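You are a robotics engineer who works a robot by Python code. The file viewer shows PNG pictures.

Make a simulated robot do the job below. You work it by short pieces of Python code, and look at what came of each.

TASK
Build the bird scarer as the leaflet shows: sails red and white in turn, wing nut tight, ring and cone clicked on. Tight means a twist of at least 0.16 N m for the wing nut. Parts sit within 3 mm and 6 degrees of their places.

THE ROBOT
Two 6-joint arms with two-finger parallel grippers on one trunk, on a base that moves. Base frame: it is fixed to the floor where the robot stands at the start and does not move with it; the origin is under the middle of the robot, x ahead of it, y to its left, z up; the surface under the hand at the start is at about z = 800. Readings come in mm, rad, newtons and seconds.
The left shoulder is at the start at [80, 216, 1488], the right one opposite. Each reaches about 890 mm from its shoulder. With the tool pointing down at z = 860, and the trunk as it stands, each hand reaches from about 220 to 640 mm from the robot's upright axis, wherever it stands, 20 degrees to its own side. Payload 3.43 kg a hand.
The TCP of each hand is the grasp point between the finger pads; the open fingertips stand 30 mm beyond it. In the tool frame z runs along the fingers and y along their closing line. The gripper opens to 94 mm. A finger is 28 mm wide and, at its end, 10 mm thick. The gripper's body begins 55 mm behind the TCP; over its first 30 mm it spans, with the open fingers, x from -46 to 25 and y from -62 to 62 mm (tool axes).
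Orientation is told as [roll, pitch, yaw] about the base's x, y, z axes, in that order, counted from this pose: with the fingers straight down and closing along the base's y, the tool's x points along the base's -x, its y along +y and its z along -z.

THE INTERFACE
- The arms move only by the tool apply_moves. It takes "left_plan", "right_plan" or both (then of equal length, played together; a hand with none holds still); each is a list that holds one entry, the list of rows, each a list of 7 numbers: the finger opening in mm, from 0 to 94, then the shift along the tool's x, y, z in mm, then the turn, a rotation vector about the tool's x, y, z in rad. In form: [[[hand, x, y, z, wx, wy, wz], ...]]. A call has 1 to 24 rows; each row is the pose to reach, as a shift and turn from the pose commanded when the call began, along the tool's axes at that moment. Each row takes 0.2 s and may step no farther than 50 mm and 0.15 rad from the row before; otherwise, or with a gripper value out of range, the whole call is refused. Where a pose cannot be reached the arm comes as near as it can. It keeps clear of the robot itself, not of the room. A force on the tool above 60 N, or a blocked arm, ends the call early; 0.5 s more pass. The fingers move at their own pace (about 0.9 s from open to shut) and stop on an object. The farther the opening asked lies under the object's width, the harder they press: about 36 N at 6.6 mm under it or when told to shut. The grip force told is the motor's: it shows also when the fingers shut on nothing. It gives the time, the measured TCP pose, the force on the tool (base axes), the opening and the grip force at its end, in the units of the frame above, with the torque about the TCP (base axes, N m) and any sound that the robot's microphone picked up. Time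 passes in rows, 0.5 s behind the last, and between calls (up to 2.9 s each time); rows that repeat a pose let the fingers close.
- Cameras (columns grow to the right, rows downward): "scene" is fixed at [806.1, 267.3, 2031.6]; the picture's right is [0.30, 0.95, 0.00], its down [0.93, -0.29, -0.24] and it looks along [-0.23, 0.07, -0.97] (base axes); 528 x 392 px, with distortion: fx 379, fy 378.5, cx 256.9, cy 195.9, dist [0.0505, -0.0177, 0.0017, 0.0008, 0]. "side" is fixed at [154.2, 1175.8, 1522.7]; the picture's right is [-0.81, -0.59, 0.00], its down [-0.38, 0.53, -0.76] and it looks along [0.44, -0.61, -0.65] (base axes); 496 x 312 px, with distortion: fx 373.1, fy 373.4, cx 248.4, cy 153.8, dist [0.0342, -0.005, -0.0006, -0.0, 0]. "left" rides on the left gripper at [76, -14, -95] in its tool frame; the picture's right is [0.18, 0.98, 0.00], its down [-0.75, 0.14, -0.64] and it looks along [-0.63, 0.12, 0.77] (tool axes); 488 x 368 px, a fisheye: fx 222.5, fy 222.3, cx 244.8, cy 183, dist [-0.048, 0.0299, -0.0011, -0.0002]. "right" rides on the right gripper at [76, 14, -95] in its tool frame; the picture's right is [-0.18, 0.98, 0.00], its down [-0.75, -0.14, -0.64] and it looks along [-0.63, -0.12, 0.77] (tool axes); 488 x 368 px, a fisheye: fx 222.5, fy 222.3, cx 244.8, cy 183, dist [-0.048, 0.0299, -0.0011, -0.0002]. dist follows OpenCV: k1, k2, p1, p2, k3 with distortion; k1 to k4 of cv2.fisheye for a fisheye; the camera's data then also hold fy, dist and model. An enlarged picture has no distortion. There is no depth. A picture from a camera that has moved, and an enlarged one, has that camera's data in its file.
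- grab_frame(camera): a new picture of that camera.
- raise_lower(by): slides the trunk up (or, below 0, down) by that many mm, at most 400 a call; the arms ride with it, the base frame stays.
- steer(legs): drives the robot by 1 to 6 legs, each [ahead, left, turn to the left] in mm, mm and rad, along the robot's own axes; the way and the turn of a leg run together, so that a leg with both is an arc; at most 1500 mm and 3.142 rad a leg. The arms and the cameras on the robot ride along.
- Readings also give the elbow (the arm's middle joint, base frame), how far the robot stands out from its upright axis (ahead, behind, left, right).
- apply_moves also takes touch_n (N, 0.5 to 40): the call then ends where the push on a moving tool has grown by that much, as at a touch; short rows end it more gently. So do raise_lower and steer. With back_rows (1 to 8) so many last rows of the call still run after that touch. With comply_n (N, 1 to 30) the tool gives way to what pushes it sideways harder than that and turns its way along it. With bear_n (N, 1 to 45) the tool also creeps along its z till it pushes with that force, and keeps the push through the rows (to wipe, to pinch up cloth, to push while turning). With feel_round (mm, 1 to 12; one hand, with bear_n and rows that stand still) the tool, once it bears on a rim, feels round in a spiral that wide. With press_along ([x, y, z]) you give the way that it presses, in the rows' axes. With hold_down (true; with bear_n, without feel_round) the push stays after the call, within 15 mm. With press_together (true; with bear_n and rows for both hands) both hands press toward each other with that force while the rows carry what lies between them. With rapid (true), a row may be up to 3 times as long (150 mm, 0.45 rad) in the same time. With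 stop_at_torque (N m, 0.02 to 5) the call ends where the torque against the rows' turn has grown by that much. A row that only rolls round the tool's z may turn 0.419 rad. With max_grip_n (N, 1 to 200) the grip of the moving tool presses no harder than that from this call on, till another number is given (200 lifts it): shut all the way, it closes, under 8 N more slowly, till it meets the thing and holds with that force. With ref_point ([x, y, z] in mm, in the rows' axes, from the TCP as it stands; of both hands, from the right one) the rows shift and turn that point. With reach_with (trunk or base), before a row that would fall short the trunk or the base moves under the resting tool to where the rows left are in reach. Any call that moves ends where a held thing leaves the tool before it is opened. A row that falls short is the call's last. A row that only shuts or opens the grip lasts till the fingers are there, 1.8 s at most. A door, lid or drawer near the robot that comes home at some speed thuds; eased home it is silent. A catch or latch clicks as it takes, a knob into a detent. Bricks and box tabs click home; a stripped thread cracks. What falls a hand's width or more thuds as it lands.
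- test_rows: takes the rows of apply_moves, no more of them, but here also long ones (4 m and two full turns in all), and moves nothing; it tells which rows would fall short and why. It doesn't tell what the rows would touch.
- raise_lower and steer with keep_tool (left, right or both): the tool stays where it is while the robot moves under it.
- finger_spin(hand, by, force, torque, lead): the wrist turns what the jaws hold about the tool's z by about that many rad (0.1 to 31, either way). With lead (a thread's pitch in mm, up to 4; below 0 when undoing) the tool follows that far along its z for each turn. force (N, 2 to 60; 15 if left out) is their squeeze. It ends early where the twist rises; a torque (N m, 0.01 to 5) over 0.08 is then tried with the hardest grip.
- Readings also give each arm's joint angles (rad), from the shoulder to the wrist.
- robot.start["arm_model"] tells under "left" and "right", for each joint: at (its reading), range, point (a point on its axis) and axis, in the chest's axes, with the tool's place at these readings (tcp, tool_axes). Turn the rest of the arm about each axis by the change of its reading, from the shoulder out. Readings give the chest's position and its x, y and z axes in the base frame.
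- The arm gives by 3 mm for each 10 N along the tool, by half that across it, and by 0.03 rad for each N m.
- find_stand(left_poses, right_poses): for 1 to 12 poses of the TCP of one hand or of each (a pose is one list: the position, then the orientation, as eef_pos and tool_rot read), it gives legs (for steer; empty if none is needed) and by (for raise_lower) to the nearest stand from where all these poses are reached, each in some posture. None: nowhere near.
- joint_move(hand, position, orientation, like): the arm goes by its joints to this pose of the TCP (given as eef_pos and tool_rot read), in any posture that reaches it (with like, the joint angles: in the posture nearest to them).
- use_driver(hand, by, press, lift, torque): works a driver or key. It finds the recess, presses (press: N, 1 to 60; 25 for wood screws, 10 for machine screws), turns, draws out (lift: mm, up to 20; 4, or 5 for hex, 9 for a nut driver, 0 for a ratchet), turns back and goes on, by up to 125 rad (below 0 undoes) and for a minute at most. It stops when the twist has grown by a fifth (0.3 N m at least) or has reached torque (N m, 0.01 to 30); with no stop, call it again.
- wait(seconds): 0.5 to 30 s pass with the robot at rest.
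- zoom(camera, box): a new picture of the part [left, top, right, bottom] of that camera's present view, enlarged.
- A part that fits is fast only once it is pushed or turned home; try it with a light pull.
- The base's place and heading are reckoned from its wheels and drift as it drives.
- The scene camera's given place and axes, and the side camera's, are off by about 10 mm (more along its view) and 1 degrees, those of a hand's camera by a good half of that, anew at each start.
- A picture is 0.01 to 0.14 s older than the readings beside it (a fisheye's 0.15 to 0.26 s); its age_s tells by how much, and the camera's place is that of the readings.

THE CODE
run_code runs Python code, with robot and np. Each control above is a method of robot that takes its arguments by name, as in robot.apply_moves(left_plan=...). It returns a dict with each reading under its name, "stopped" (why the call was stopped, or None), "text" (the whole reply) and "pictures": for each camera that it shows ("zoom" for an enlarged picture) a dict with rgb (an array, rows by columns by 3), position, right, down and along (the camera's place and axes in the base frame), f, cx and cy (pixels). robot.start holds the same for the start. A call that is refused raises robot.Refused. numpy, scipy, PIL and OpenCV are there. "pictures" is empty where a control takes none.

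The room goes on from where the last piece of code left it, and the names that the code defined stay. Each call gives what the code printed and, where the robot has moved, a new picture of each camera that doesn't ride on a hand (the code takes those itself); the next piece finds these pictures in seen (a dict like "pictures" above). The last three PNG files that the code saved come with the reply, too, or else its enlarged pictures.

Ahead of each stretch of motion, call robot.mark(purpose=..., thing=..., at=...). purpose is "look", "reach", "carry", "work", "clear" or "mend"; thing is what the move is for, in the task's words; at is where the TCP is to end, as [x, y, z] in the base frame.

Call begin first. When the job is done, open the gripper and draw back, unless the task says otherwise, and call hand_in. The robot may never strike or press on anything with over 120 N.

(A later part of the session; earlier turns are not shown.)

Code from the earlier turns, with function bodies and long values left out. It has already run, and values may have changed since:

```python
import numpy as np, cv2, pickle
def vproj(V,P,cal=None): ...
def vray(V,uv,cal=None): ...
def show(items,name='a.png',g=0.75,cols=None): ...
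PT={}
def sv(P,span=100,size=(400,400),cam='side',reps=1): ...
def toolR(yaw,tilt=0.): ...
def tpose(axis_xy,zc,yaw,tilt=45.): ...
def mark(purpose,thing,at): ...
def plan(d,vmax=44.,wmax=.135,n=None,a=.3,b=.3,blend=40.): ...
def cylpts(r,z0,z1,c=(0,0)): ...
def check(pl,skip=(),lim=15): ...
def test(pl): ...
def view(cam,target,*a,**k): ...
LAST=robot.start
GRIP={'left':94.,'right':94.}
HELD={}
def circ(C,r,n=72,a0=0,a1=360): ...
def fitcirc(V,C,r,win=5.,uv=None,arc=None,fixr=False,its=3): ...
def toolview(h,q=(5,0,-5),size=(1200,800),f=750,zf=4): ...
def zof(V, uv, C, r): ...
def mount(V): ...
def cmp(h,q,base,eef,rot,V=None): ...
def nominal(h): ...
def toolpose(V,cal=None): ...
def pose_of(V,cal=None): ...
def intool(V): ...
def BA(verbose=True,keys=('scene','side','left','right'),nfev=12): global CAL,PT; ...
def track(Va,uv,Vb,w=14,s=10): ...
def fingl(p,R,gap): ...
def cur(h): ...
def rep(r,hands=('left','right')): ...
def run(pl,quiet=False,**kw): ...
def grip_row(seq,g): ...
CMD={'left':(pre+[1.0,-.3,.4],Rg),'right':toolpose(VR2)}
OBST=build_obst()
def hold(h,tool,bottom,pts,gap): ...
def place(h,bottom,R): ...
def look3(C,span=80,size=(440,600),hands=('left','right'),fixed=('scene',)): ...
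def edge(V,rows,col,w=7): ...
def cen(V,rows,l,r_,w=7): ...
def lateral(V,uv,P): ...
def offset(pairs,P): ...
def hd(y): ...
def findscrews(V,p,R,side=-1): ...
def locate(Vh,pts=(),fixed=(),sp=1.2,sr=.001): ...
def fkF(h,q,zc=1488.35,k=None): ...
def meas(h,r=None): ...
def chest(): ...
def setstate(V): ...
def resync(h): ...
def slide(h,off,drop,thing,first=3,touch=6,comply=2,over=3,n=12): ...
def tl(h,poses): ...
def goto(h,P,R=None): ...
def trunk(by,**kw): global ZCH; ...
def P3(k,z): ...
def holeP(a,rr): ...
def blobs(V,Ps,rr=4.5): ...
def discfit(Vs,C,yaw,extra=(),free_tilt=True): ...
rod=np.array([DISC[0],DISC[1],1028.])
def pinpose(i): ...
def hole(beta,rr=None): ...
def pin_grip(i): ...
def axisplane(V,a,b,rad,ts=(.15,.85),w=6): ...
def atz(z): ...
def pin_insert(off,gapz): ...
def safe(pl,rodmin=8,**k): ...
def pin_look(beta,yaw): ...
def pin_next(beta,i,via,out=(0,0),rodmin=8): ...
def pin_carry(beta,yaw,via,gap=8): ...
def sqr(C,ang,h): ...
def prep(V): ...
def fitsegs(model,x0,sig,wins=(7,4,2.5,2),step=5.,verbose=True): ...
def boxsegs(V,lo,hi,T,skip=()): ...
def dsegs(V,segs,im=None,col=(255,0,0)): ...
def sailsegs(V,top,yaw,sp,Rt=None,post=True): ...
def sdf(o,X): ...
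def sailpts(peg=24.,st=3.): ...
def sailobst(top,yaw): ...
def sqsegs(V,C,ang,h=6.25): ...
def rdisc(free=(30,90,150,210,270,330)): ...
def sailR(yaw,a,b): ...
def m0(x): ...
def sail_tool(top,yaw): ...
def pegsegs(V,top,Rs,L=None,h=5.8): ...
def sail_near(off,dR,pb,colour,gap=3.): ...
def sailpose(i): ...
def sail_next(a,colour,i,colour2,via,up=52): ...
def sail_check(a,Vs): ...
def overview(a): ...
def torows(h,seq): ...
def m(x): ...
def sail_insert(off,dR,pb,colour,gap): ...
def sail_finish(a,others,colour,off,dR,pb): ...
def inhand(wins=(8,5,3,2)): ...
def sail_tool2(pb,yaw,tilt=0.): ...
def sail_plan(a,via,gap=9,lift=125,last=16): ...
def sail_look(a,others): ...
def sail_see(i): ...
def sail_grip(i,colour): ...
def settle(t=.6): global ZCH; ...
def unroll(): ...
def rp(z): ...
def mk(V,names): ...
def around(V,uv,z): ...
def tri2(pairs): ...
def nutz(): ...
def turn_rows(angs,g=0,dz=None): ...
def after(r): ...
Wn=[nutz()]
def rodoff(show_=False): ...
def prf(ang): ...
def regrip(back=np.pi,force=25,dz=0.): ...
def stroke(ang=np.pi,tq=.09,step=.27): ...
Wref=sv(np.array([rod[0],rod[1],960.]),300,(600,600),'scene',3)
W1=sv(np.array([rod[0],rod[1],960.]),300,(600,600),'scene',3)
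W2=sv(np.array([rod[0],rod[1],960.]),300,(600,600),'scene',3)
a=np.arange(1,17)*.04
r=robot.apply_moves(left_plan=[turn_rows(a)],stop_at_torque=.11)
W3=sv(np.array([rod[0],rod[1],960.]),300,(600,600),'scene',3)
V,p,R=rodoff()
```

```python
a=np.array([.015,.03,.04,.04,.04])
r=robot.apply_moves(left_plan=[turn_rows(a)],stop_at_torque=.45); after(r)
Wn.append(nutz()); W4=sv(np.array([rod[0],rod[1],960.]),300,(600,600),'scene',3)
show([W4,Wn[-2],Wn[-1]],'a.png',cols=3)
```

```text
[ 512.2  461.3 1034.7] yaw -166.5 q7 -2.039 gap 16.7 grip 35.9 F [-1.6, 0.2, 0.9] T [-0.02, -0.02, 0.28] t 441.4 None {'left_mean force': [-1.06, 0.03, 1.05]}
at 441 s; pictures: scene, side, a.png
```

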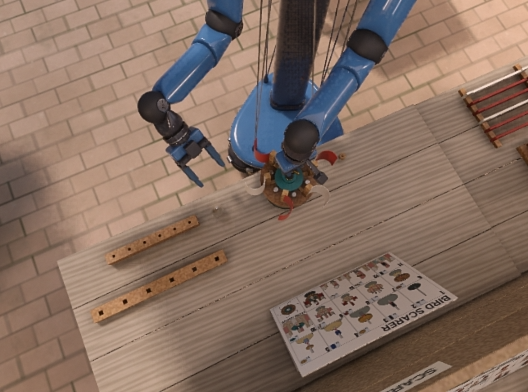

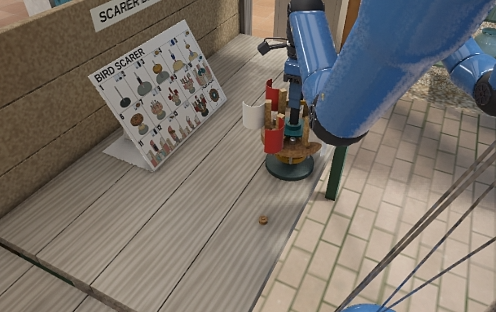

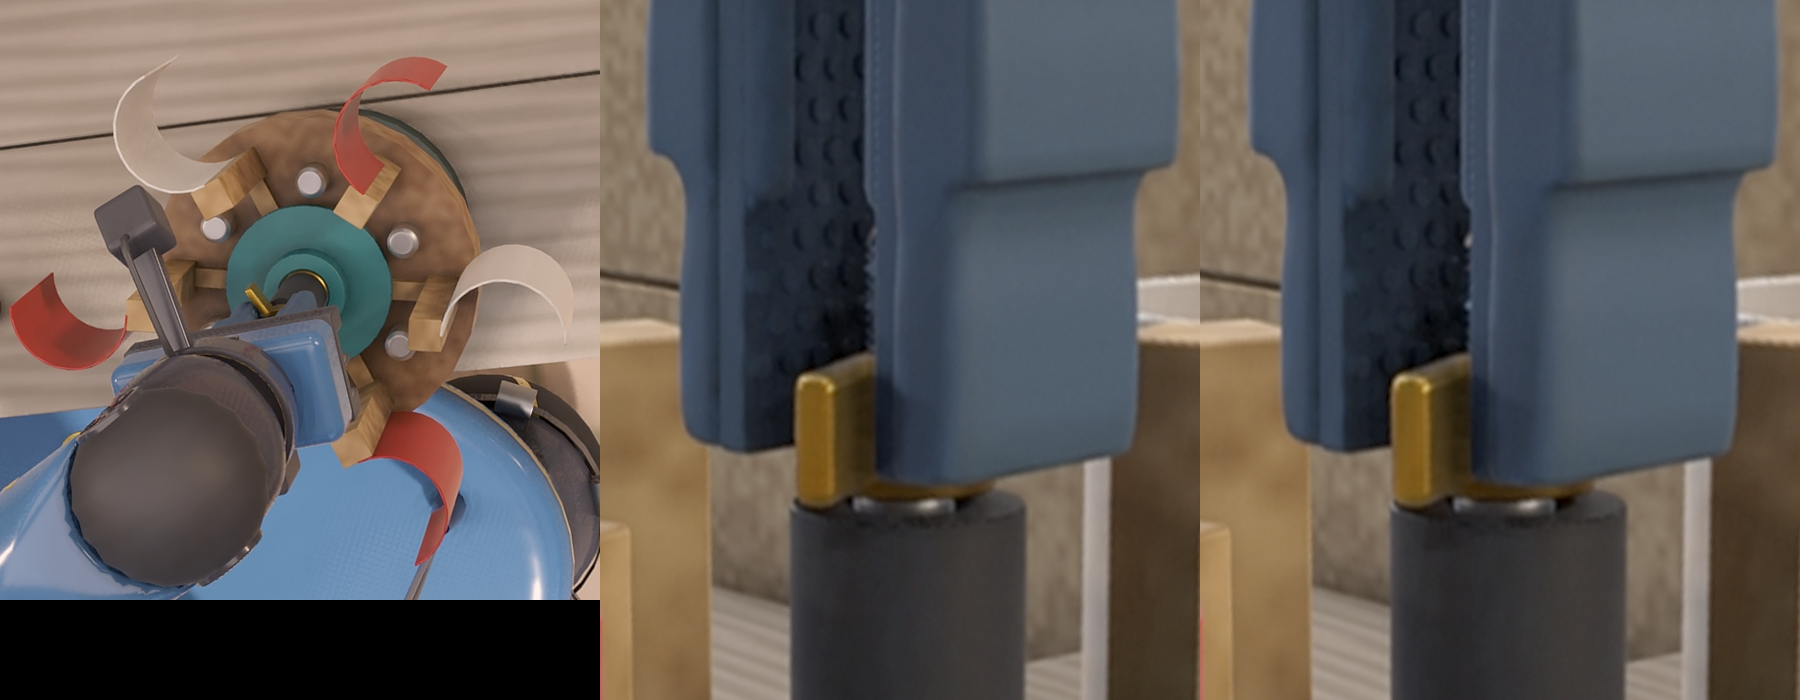

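```python
CN=PT['cone'].copy()
Cr=view('right',CN-[0,0,28],(660,760),span=66,up=[0,0,1],reps=3)
Cs=sv(CN-[0,0,28],66,(660,760),'side',4)
Cc=sv(CN-[0,0,28],66,(660,760),'scene',4)
show([Cr,Cs,Cc],'a.png',cols=3)
for W in (Cr,Cs,Cc): print(np.round(vproj(W,np.array([[CN[0],CN[1],z] for z in (857.8,830,822,812,800.2)]))).tolist())
```

```text
[[329.0, 193.0], [329.0, 378.0], [329.0, 427.0], [329.0, 484.0], [329.0, 548.0]]
[[329.0, 145.0], [329.0, 378.0], [329.0, 444.0], [329.0, 526.0], [329.0, 621.0]]
[[340.0, 444.0], [330.0, 380.0], [327.0, 362.0], [323.0, 340.0], [319.0, 315.0]]
at 441 s; pictures: a.png
```

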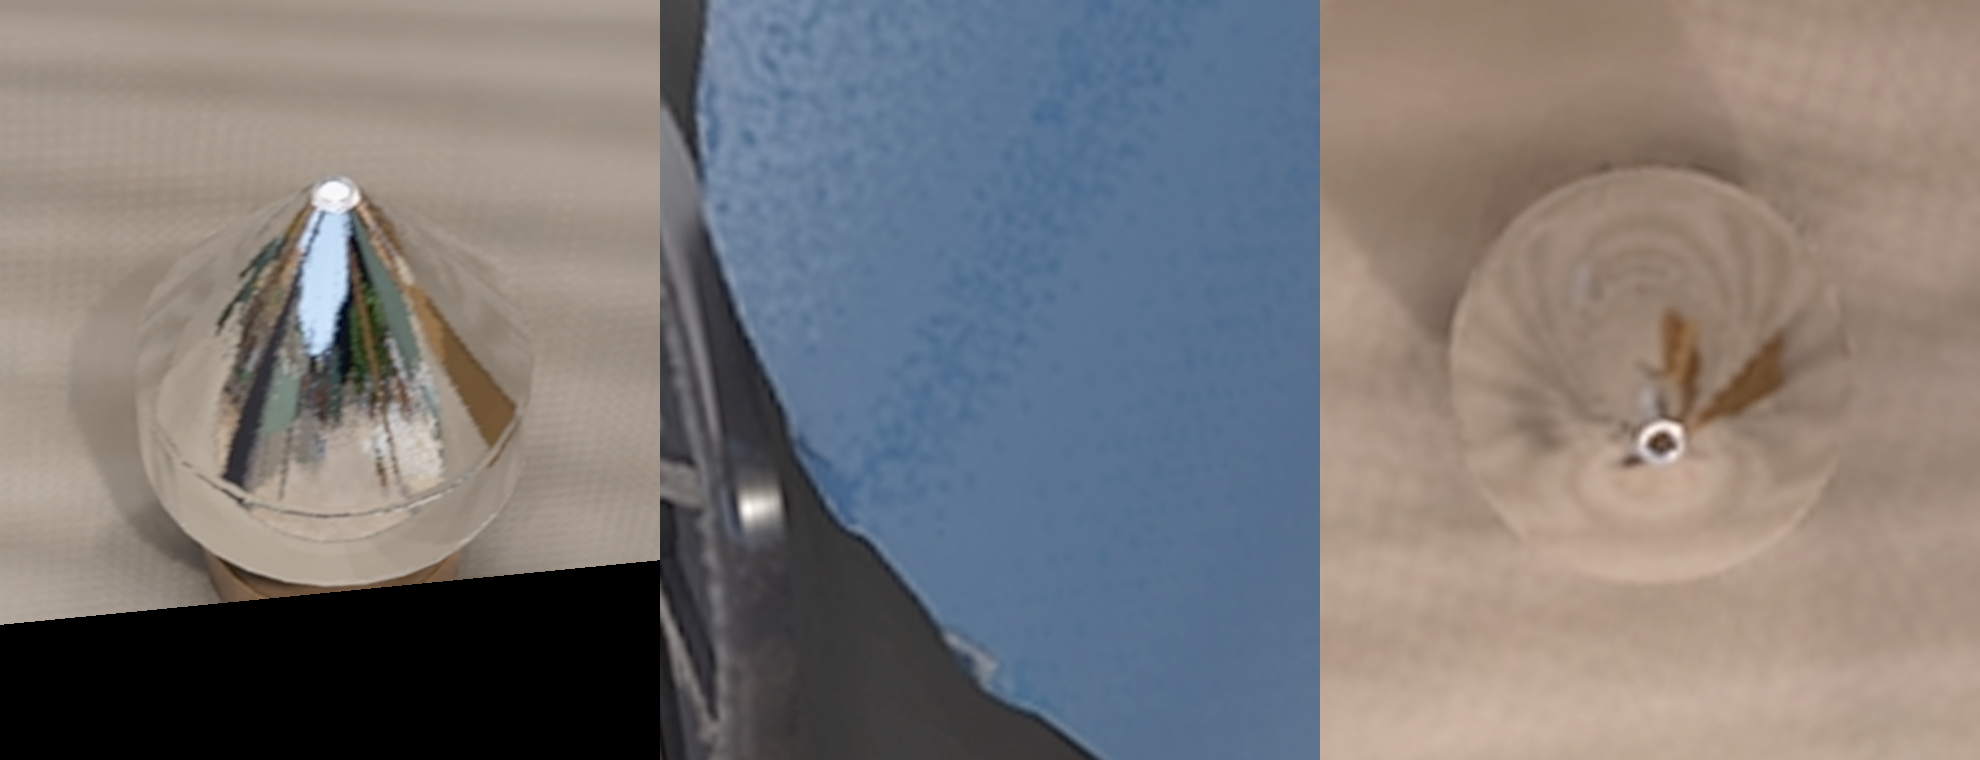

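```python
o_,d_=vray(Cr,np.array([[334.,516],[334,585]])); hdir=d_[0][:2]/np.linalg.norm(d_[0][:2])
for d in d_:
    t=((CN[:2]-20*hdir-o_[:2])@hdir)/(d[:2]@hdir); print(o_+t*d)
mark('clear','wing nut',[440,850,1035])
r=robot.apply_moves(left_plan=[turn_rows([0],44)]); p,R=after(r)
HELD.pop('left',None); GRIP['left']=44
yl=np.degrees(np.arctan2(-R[1,0],-R[0,0])); CMD['left']=(p.copy(),toolR(yl))
OBST['nut']=('cyl',rod.copy(),9.3,1001,1011.5)
RC=toolR(-5,45); pc,_=tpose(CN,821.0,-5); print(pc)
pre=pc-42*RC[:,2]
pl=plan({'left':[(np.array([p[0],p[1],1074.]),toolR(yl),44,16),(np.array([505,560,1066.]),toolR(yl+14),44),(np.array([470,700,1045.]),toolR(yl+36),44),(np.array([445,840,1020.]),toolR(yl+58),44)],
         'right':[(pre-45*RC[:,2]+[0,0,25],toolR(3,45),62),(pre,RC,62)]})
print(np.round([s[0] for s in pl['left']])); b=check(pl,lim=30); test(pl)
```

```text
[506.67 222.19 834.39]
[506.67 222.18 822.77]
[ 512.2  461.3 1034.7] yaw -166.9 q7 -2.046 gap 43.4 grip 0.1 F [-0.5, -0.3, 0.3] T [0.03, -0.02, -0.04] t 442.4 None {'left_mean force': [-0.35, 0.44, 0.27]}
[514.92 227.54 852.11]
[[ 512.  461. 1041.]
 [ 512.  461. 1057.]
 [ 511.  478. 1073.]
 [ 508.  514. 1070.]
 [ 504.  555. 1066.]
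 [ 496.  596. 1061.]
 [ 486.  636. 1055.]
 [ 476.  676. 1049.]
 [ 467.  717. 1042.]
 [ 460.  757. 1035.]
 [ 453.  792. 1028.]
 [ 449.  818. 1024.]
 [ 446.  834. 1021.]
 [ 445.  840. 1020.]]
left rows 14 ik err 11.9 margin 0.00 maxdq 0.12 q [ 0.29 -0.26  2.19  0.   -1.94 -1.91] | near: fing-rod 12.4@2, fing-s@90 16.9@6, fing-s@330 25.3@0, fing-s@270 25.0@0, fing-sp2 12.0@0, fing-nut 12.2@0
right rows 14 ik err 0.0 margin 0.42 maxdq 0.10 q [ 0.3  -0.02  1.34  0.57 -0.68 -0.84] | near: fing-cone2 28.7@13, fing-cone 29.6@13, fing-cone3 29.8@13
left hand would fall short: row 5, 6, 7, 8, 9, 10 (row 5: joint 5 at its end (1 is at the shoulder); short by 32.0 mm and 0.087 rad; another posture of the arm reaches the last pose; with reach_with the robot looks for a place from which the rows are in reach)
at 442 s; pictures: scene, side
```

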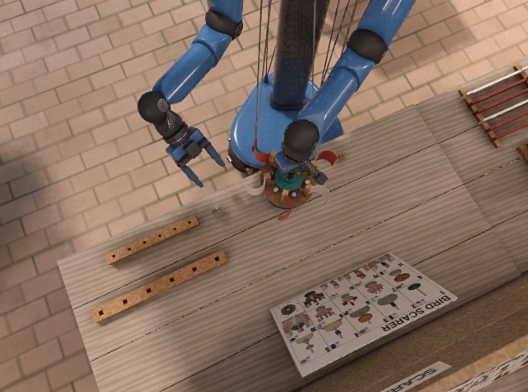

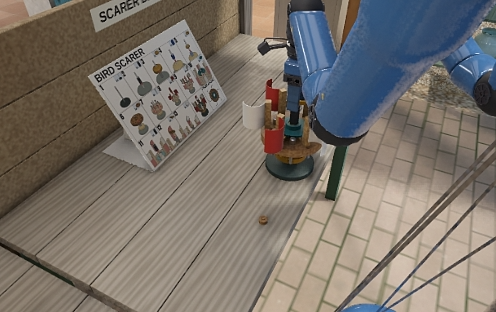

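```python
pl=plan({'left':[(np.array([p[0],p[1],1076.]),toolR(yl),44,16),(np.array([565,560,1068.]),toolR(yl+14),44),(np.array([550,700,1030.]),toolR(yl+34),44),(np.array([470,850,1000.]),toolR(yl+56),44)],
         'right':[(pre-45*RC[:,2]+[0,0,25],toolR(3,45),62),(pre,RC,62)]})
print(np.round([s[0] for s in pl['left']])); b=check(pl,lim=30)
safe(pl)
mark('reach','cone',pc)
run(pl); settle(.5)
Cr=view('right',CN-[0,0,28],(800,800),span=110,up=[0,0,1],reps=3)
Cc=sv(CN-[0,0,28],110,(800,800),'scene',4)
Rs=sv(np.array([rod[0],rod[1],1010.]),70,(600,600),'side',4)
show([Cr,Cc],'a.png',cols=2); show([Rs],'b.png')
```

```text
[[ 512.  461. 1041.]
 [ 512.  461. 1057.]
 [ 518.  472. 1075.]
 [ 534.  503. 1073.]
 [ 553.  540. 1069.]
 [ 562.  581. 1062.]
 [ 558.  623. 1051.]
 [ 554.  664. 1040.]
 [ 545.  704. 1030.]
 [ 527.  742. 1022.]
 [ 508.  779. 1014.]
 [ 492.  809. 1008.]
 [ 480.  831. 1004.]
 [ 473.  845. 1001.]
 [ 470.  850. 1000.]]
left rows 15 ik err 0.0 margin 0.02 maxdq 0.09 q [ 0.33 -0.2   2.08 -0.   -1.88 -1.98] | near: fing-rod 15.5@2, fing-s@90 25.3@0, fing-s@330 25.3@0, fing-s@270 25.0@0, fing-sp2 12.0@0, fing-nut 12.2@0, fing-s@30 26.5@5
right rows 15 ik err 0.0 margin 0.42 maxdq 0.09 q [ 0.3  -0.02  1.34  0.57 -0.68 -0.84] | near: fing-cone2 28.7@14, fing-cone 29.6@14, fing-cone3 29.8@14
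left rows 15 ik err 0.0 margin 0.02 maxdq 0.09 q [ 0.33 -0.2   2.08 -0.   -1.88 -1.98] | near: fing-sp2 12.0@0, fing-nut 12.2@0
right rows 15 ik err 0.0 margin 0.42 maxdq 0.09 q [ 0.3  -0.02  1.34  0.57 -0.68 -0.84] | near: 
left miss [ 1.3 -0.8  2.1] rot [ 0.16 -0.   -0.08]
right miss [0.5 1.3 2.4] rot [ 0.02 -0.59 -0.06]
left [ 471.3  849.2 1002.1] rpy [  -0.06    0.15 -110.99] gap 43.4 grip 0.0 F [0.5, 0.9, 0.6] T [-0.04, 0.01, -0.03]
right [485.8 231.4 884.2] rpy [  0.1  -45.59  -5.13] gap 62.0 grip 0.1 F [-0.5, -0.1, 1.0] T [-0.02, 0.0, -0.02]
t 445.9 stopped None chest z 1507.7
at 446 s; pictures: scene, side, a.png, b.png
```

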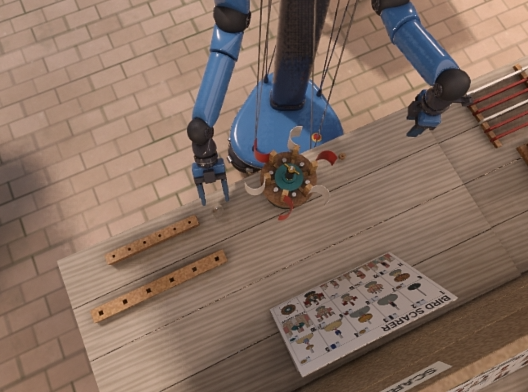

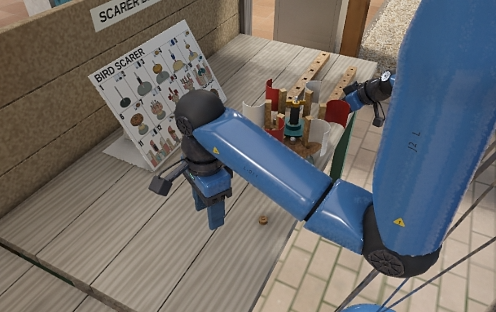

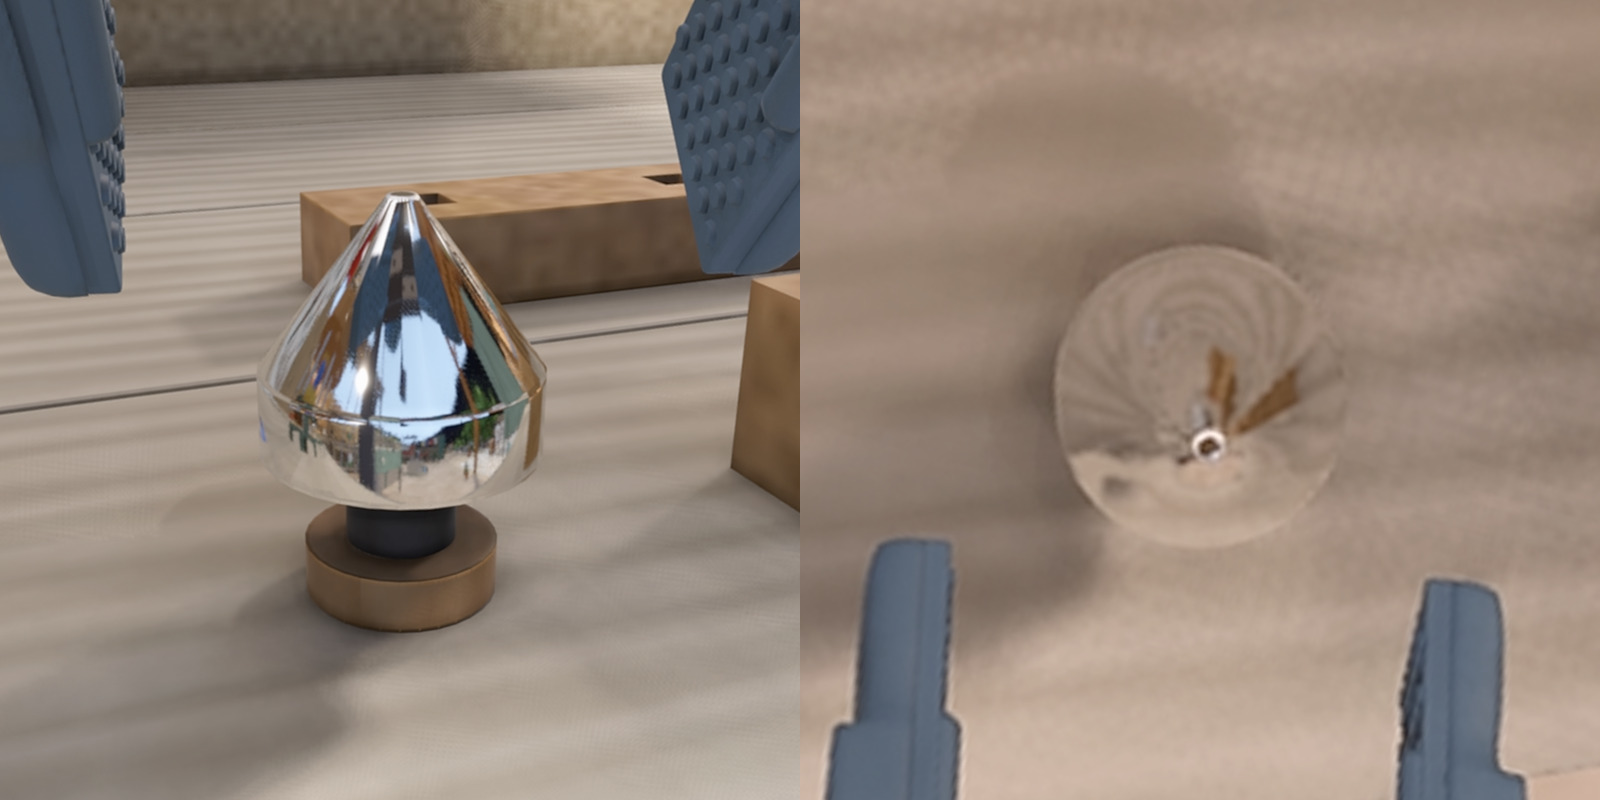

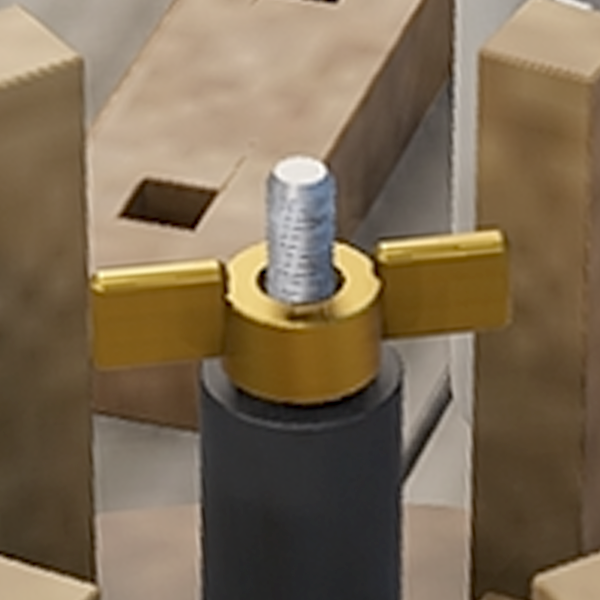

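```python
CN=np.array([526.2,226.4,857.8]); pc,_=tpose(CN,818.5,-5)
p0=CMD['right'][0]; p1=goto('right',pc)+[0,0,.8]
seq=[(p0+(p1-p0)*a,RC,g) for a,g in((.15,60),(.42,57),(.72,54),(.93,51),(1,50))]
for k in('cone','cone2','cone3'): OBST.pop(k,None)
check({'right':seq},lim=25)
run({'right':seq},touch_n=5); settle(.5)
p,R=meas('right'); print(p-pc)
Cr=view('right',CN-[0,0,28],(800,800),span=90,up=[0,0,1],reps=3)
Cc=sv(CN-[0,0,28],90,(800,800),'scene',4)
g=LAST['right_finger_gap']
for W in (Cr,Cc):
    print(np.round(vproj(W,np.array([p+R@[sx*14,sy*g/2,30] for sx in(1,-1) for sy in(1,-1)])),0).tolist())
show([Cr,Cc],'a.png',cols=2)
```

```text
right rows 5 ik err 0.0 margin 1.02 maxdq 0.08 q [ 0.27  0.11  1.05  0.67 -0.54 -0.94] | near: fing-table 15.5@4
right miss [0.9 1.1 3.1] rot [ 0.17 -0.57 -0.1 ]
right [515.4 227.2 850. ] rpy [  0.31 -45.55  -5.32] gap 50.3 grip 0.0 F [-0.5, 0.3, 1.1] T [0.01, -0.04, 0.02]
t 449.1 stopped None chest z 1507.7 
[ 0.36 -0.35  0.31]
[[179.0, 500.0], [611.0, 482.0], [178.0, 301.0], [568.0, 295.0]]
[[178.0, 356.0], [619.0, 389.0], [196.0, 223.0], [646.0, 258.0]]
at 450 s; pictures: scene, side, a.png
```

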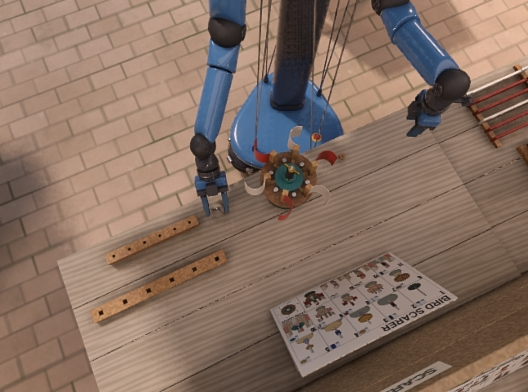

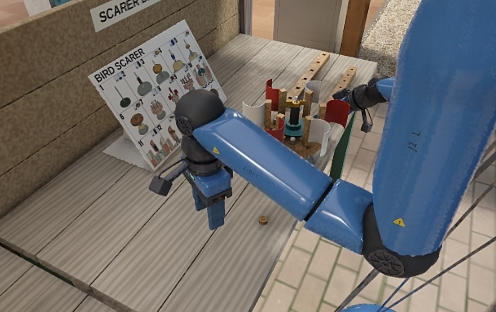

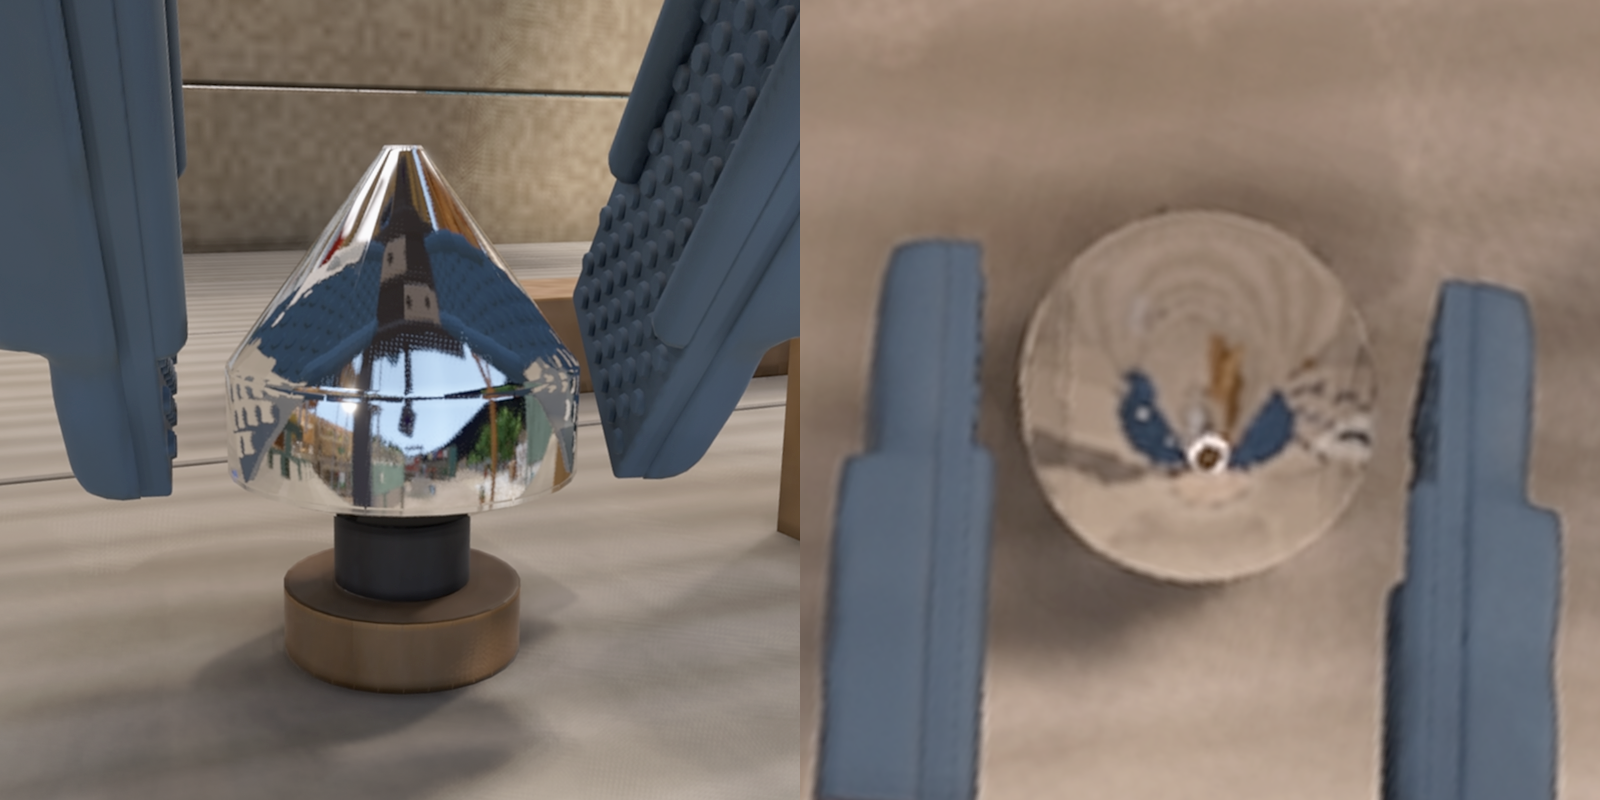

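```python
p0=CMD['right'][0]+[1.6,-1.2,-.6]
run({'right':[(p0,RC,47),(p0,RC,0)]},max_grip_n=35)
Cr=view('right',CN-[0,0,28],(800,800),span=90,up=[0,0,1],reps=3)
Cc=sv(CN-[0,0,28],90,(800,800),'scene',4)
show([Cr,Cc],'a.png',cols=2)
```

```text
right miss [2.  0.4 3.8] rot [ 0.03 -0.52 -0.04]
right [518.1 225.3 850.2] rpy [  0.11 -45.52  -5.12] gap 37.9 grip 36.1 F [0.2, 0.1, 0.4] T [0.03, 0.02, 0.03]
t 450.8 stopped None chest z 1507.7
at 451 s; pictures: scene, side, a.png
```

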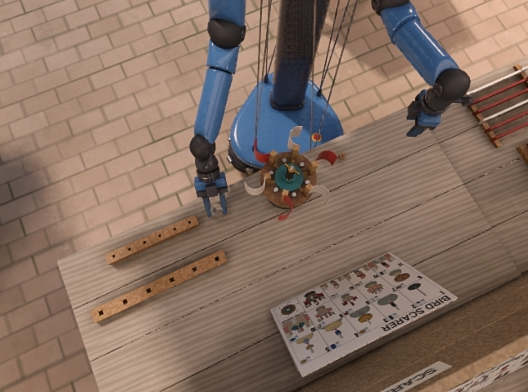

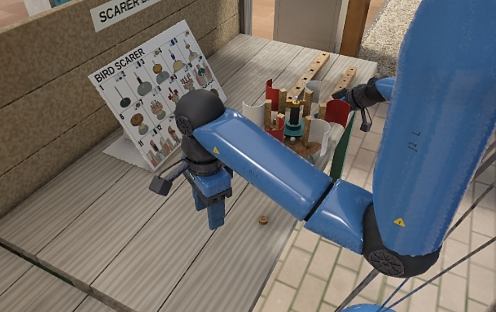

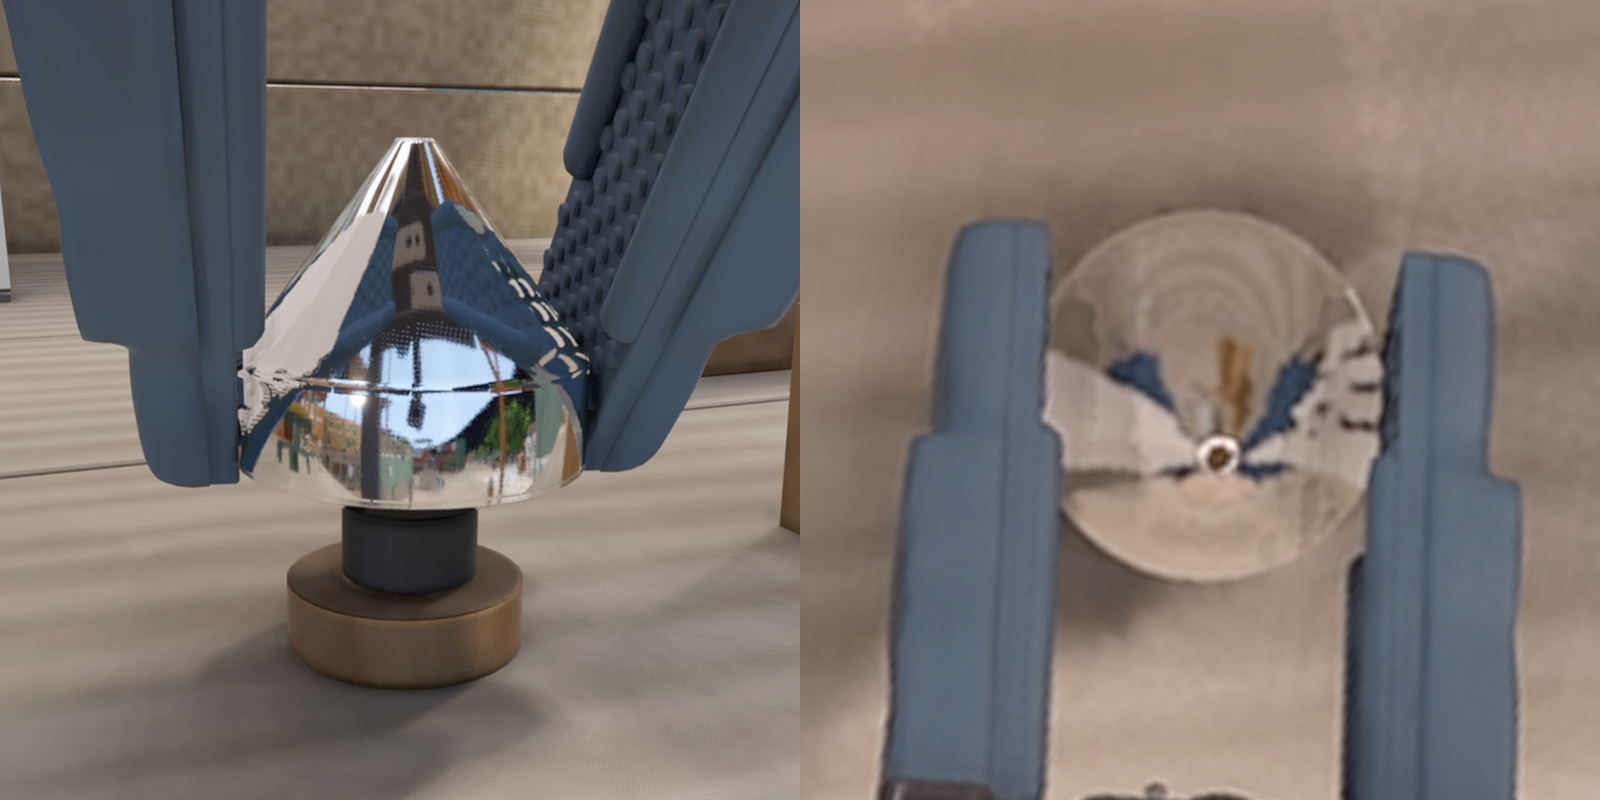

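```python
tp=toolpose(Cr); p,R=tp
tipW=tri2([(Cr,(415,140)),(Cc,(418,456))]); print(tipW)
n,c=lateral(Cr,np.array([409.5,580]),CN); print(n,c)
bot=np.array([tipW[0],tipW[1],808.3]); bot[:2]+=n*(c-n@(bot-CN)[:2]); print(bot)
o_,d_=vray(Cr,np.array([[409.5,594]])); hdir=d_[0][:2]/np.linalg.norm(d_[0][:2]); t=((bot[:2]-8*hdir-o_[:2])@hdir)/(d_[0][:2]@hdir); print('socket bottom',o_+t*d_[0]); bot[2]=(o_+t*d_[0])[2]
hold('right',tp,bot,np.vstack([cylpts(8,0,13),cylpts(20,13,25),cylpts(3,45,49)]),37.9); print(HELD['right']['b'])
CMD['right']=(CMD['right'][0]+[1.2,.5,3.0],CMD['right'][1])
p0=CMD['right'][0]
RT=toolR(3,45); ph=place('right',[rod[0],rod[1],1035.],RT); print(ph)
pl=plan({'right':[(p0+[0,0,40],RC,0,18),(np.array([512,250,1035.]),toolR(-2,45),0),(np.array([508,335,1082.]),toolR(0,45),0),(ph,RT,0)]},vmax=40)
print(np.round([s[0] for s in pl['right']],1)); b=check(pl,lim=30); test(pl)
```

```text
[526.26 225.07 858.22]
[-0.24 -0.97] 1.1655388856743687
[526.28 225.18 808.3 ]
socket bottom [518.51 227.07 809.63]
[23.18  0.59 34.24]
[ 503.2   460.62 1075.6 ]
[[ 517.3  225.4  854.7]
 [ 517.3  225.4  868.4]
 [ 517.1  226.2  890.4]
 [ 516.1  230.6  920.4]
 [ 514.8  236.8  956.7]
 [ 513.5  243.   993.6]
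 [ 512.   255.9 1028.3]
 [ 510.4  283.2 1053.3]
 [ 508.9  316.4 1070.4]
 [ 507.4  352.5 1079.4]
 [ 505.9  389.3 1079.2]
 [ 504.8  419.6 1077.7]
 [ 503.9  441.6 1076.6]
 [ 503.4  455.2 1075.9]
 [ 503.2  460.6 1075.6]]
right rows 15 ik err 0.0 margin 0.48 maxdq 0.15 q [-0.39 -0.16  2.09 -0.03 -1.15  0.04] | near: fing-table 19.3@0, held-table 9.7@0, fing-s@270 18.9@8, held-s@270 19.2@8, fing-rod 17.0@13, held-rod 6.9@14, held-nut 23.4@14
every row is in reach
at 451 s; pictures: scene, side
```

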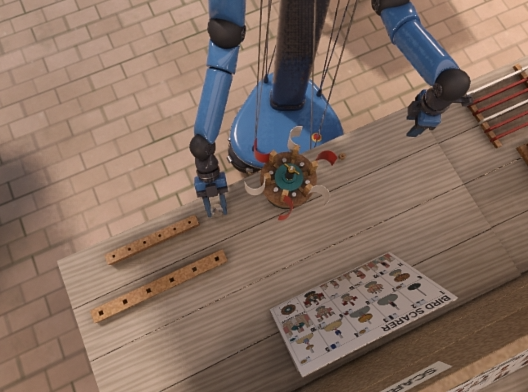

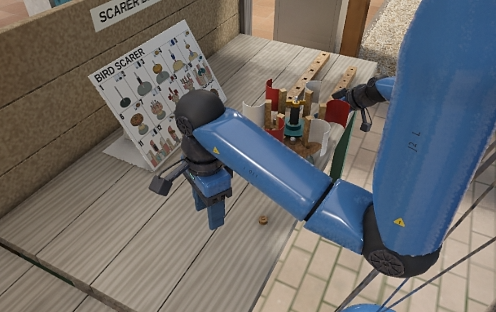

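```python
mark('carry','cone',ph-[0,0,20])
run({'right':[(p0+[0,0,z],RC,0) for z in (3,11,22)]})
Cr2=view('right',CN-[0,0,20],(800,800),span=90,up=[0,0,1],reps=2)
show([Cr2],'a.png')
```

```text
right miss [-2.  -0.5  1.1] rot [ 0.02 -0.48 -0.01]
right [515.3 224.9 872.4] rpy [  0.09 -45.47  -5.07] gap 37.9 grip 35.8 F [-0.4, -0.6, -0.5] T [0.02, 0.02, -0.02]
t 452.0 stopped None chest z 1507.7
at 452 s; pictures: scene, side, a.png
```

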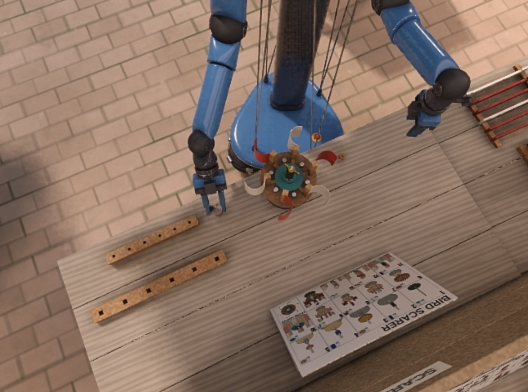

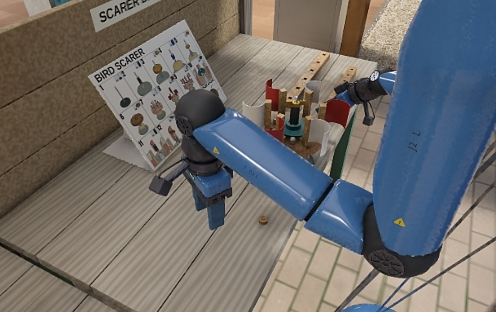

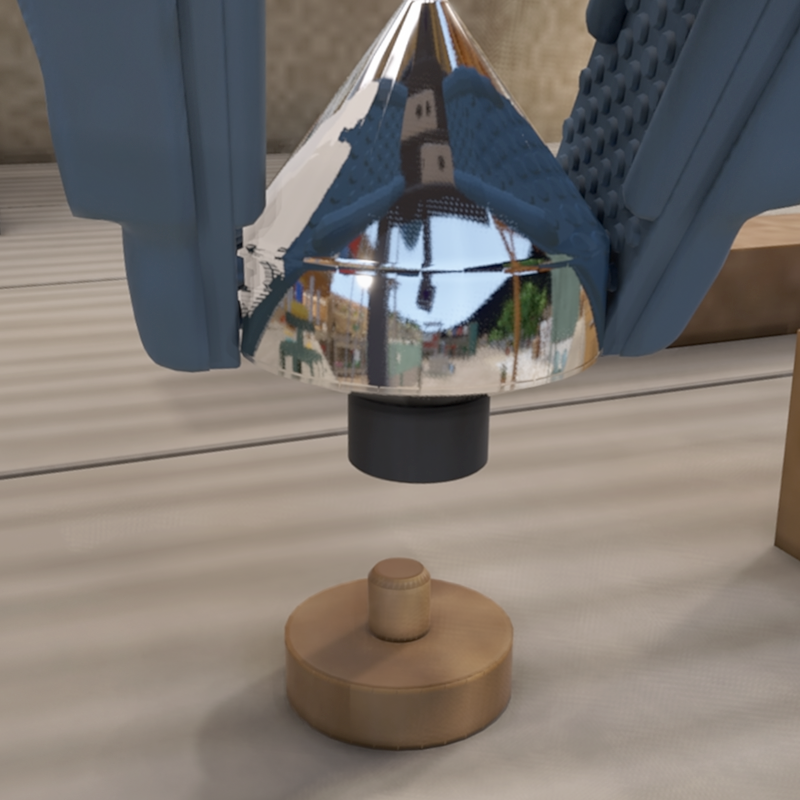

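```python
pl=plan({'right':[(np.array([513,246,1035.]),toolR(-2,45),0),(np.array([508,330,1084.]),toolR(0,45),0),(ph+[0,0,.5],RT,0)]},vmax=40)
safe(pl,rodmin=6,lim=25)
run(pl); settle(.5)
p,R=meas('right'); print(p+R@HELD['right']['b'])
L=look3(np.array([rod[0],rod[1],1040.]),span=70,size=(600,760),hands=('right',),fixed=('side','scene'))
show(list(L.values()),'a.png',cols=3)
```

```text
right rows 14 ik err 0.0 margin 0.47 maxdq 0.14 q [-0.39 -0.16  2.09 -0.03 -1.15  0.04] | near: fing-s@270 22.0@7, held-s@270 22.6@8, fing-rod 17.6@12, held-rod 7.5@13, held-nut 23.9@13
right miss [-0.7 -0.8  0.1] rot [-0.28 -0.59 -0.38]
right [ 502.5  459.9 1076.2] rpy [ -0.44 -45.57   2.93] gap 37.9 grip 36.1 F [0.1, -0.2, -0.8] T [0.01, -0.02, 0.02]
t 455.1 stopped None chest z 1507.7 
[ 509.76  460.97 1034.77]
at 456 s; pictures: scene, side, a.png
```

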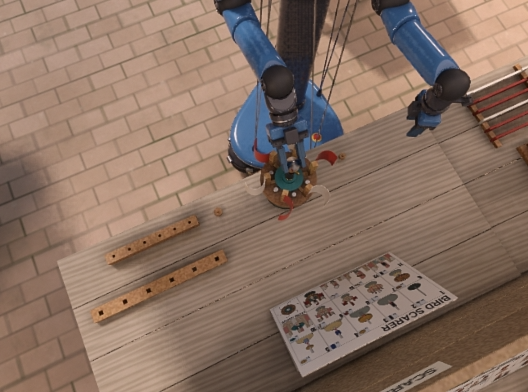

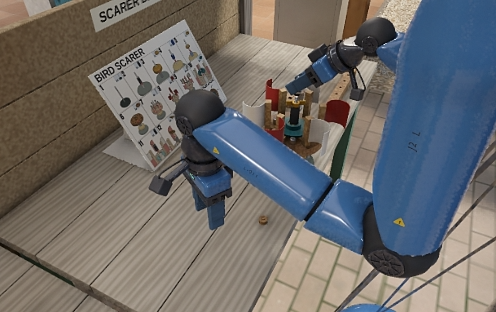

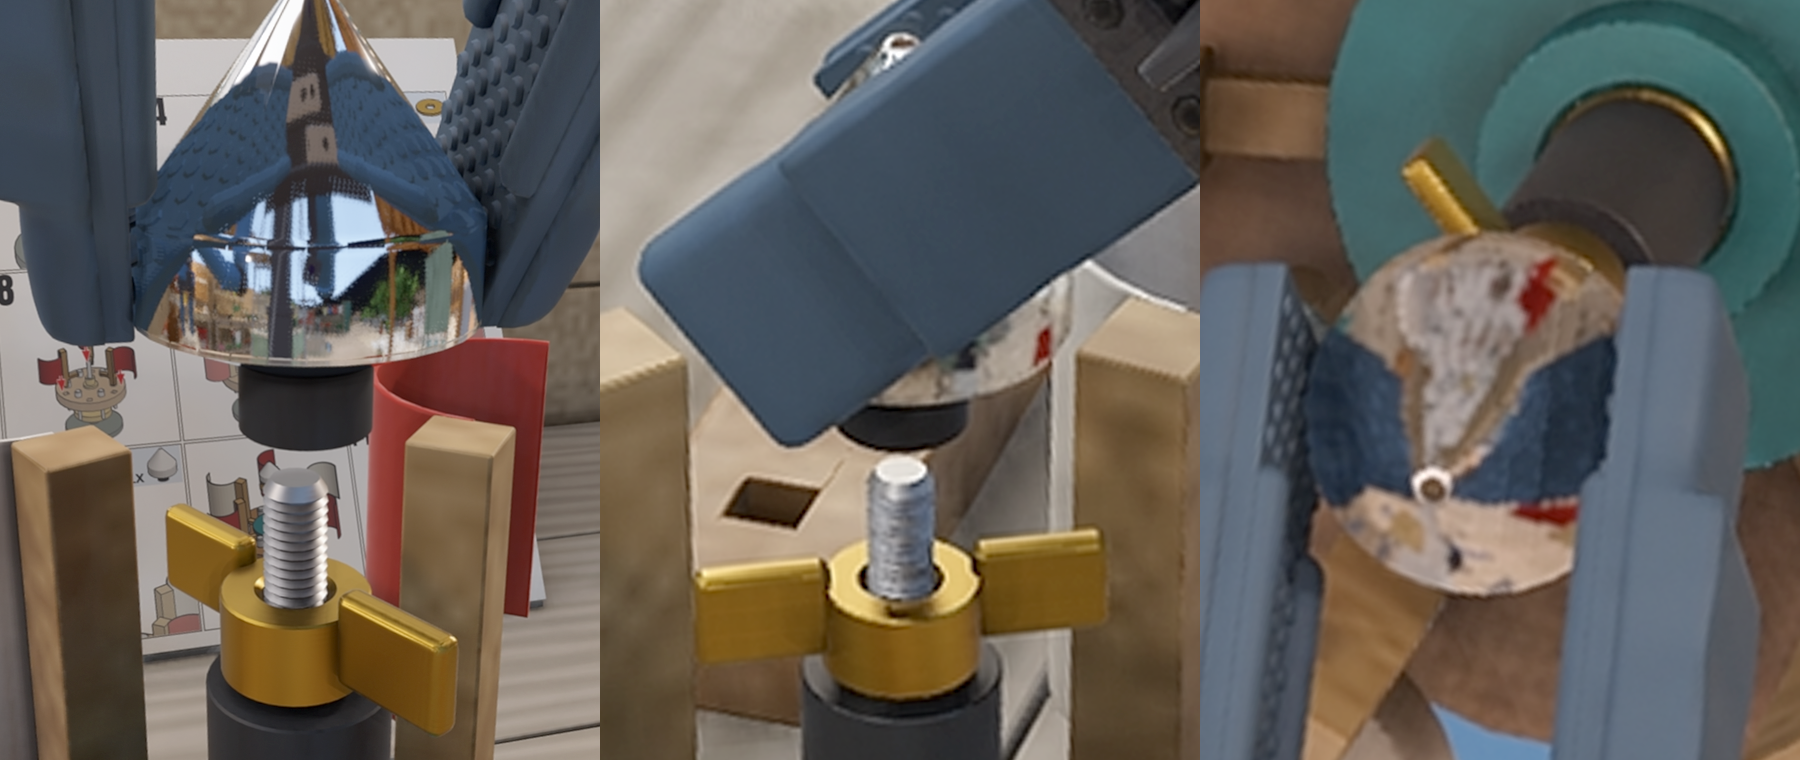

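```python
P=np.array([rod[0],rod[1],1030.])
off=offset([(L['right'],np.array([306.,420]),np.array([296.,510])),(L['side'],np.array([302.,420]),np.array([300.5,500]))],P); print(off)
p0=CMD['right'][0]; d=np.array([-off[0],-off[1],-4.])
run({'right':[(p0+d*[.8,.8,.4],RT,0),(p0+d,RT,0)]},touch_n=3); settle(.5)
p,R=meas('right'); print(p+R@HELD['right']['b'])
L=look3(np.array([rod[0],rod[1],1030.]),span=50,size=(700,700),hands=('right',),fixed=('side',))
show(list(L.values()),'a.png',cols=2)
```

```text
lateral [1.19 0.17]
[ 0.44 -1.25]
right miss [-1.  -0.6  0. ] rot [-0.31 -0.54 -0.34]
right [ 501.8  461.3 1072.1] rpy [ -0.48 -45.53   3.  ] gap 37.9 grip 36.0 F [-0.3, 0.3, 0.8] T [-0.01, -0.02, -0.02]
t 456.4 stopped None chest z 1507.7 
[ 509.96  462.01 1031.6 ]
at 457 s; pictures: scene, side, a.png
```

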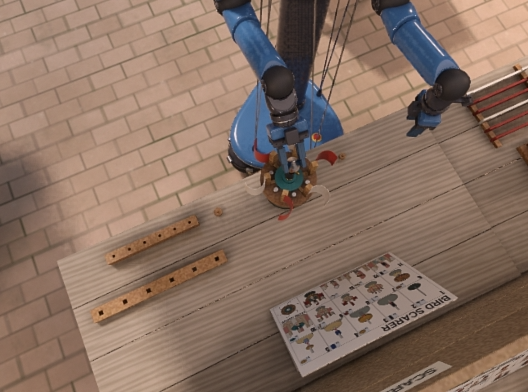

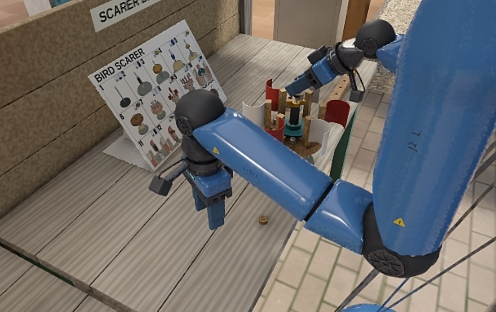

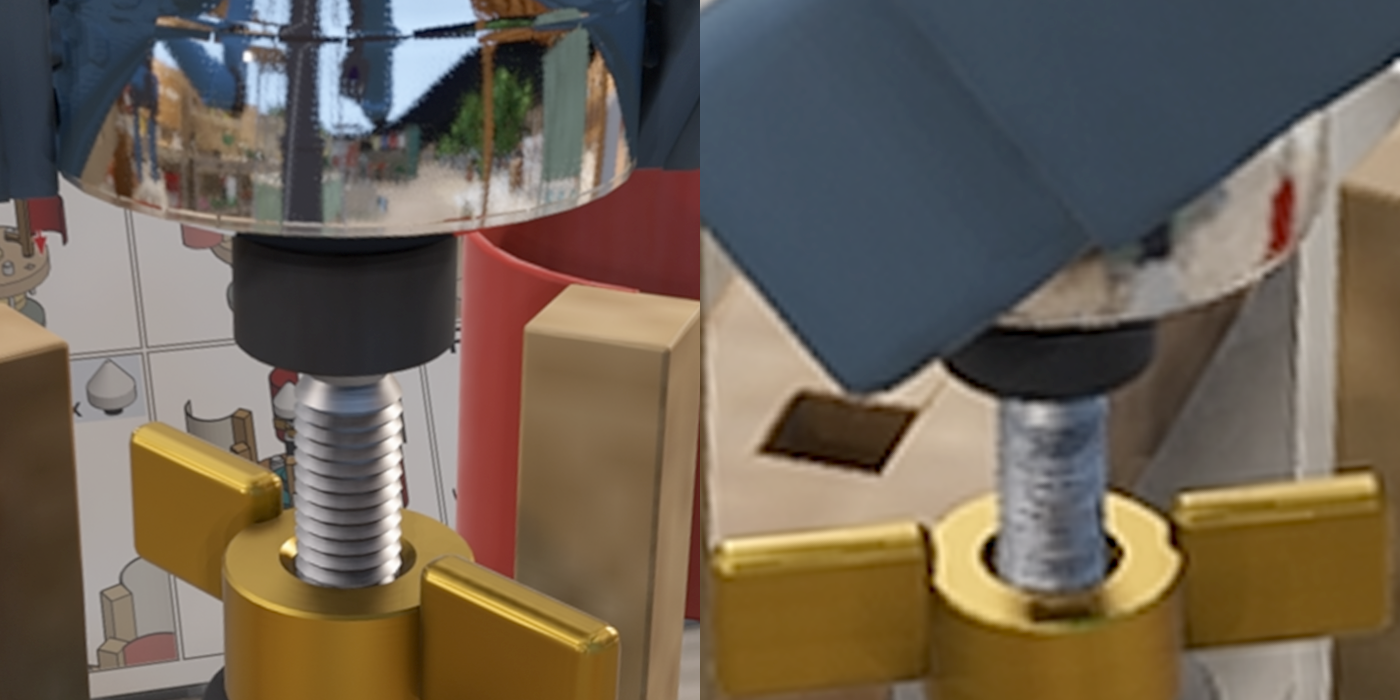

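```python
p0=CMD['right'][0]; z0=meas('right')[0][2]
s=np.array([-.25,-.2,0])
seq=[(p0+s-[0,0,z],RT,0) for z in (1,2.5,4,5.5,7,8.5,10,11.5,13,14.5,16,17.5,19,20.5)]
mark('work','cone',p0-[0,0,12])
r=run({'right':seq},touch_n=7,comply_n=2); print('down',z0-meas('right')[0][2])
p,R=meas('right'); print(p+R@HELD['right']['b'])
L=look3(np.array([rod[0],rod[1],1030.]),span=60,size=(700,700),hands=('right',),fixed=('side',))
show(list(L.values()),'a.png',cols=2)
```

```text
right miss [-1.4 -0.5  9.7] rot [-0.31 -0.6  -0.34]
right resynced
right [ 501.1  461.2 1061.3] rpy [ -0.48 -45.59   3.01] gap 37.9 grip 36.1 F [0.5, 0.4, 2.0] T [-0.05, 0.01, 0.03]
t 459.7 stopped stopped in row 12 (right hand): the force on the tool changed by as much as was asked; the commanded pose now lies on the row's line, as far along as the tool got chest z 1507.6 {'heard': 'snap'}
down 10.878616412504698
[ 509.28  461.93 1020.73]
at 460 s; pictures: scene, side, a.png
```

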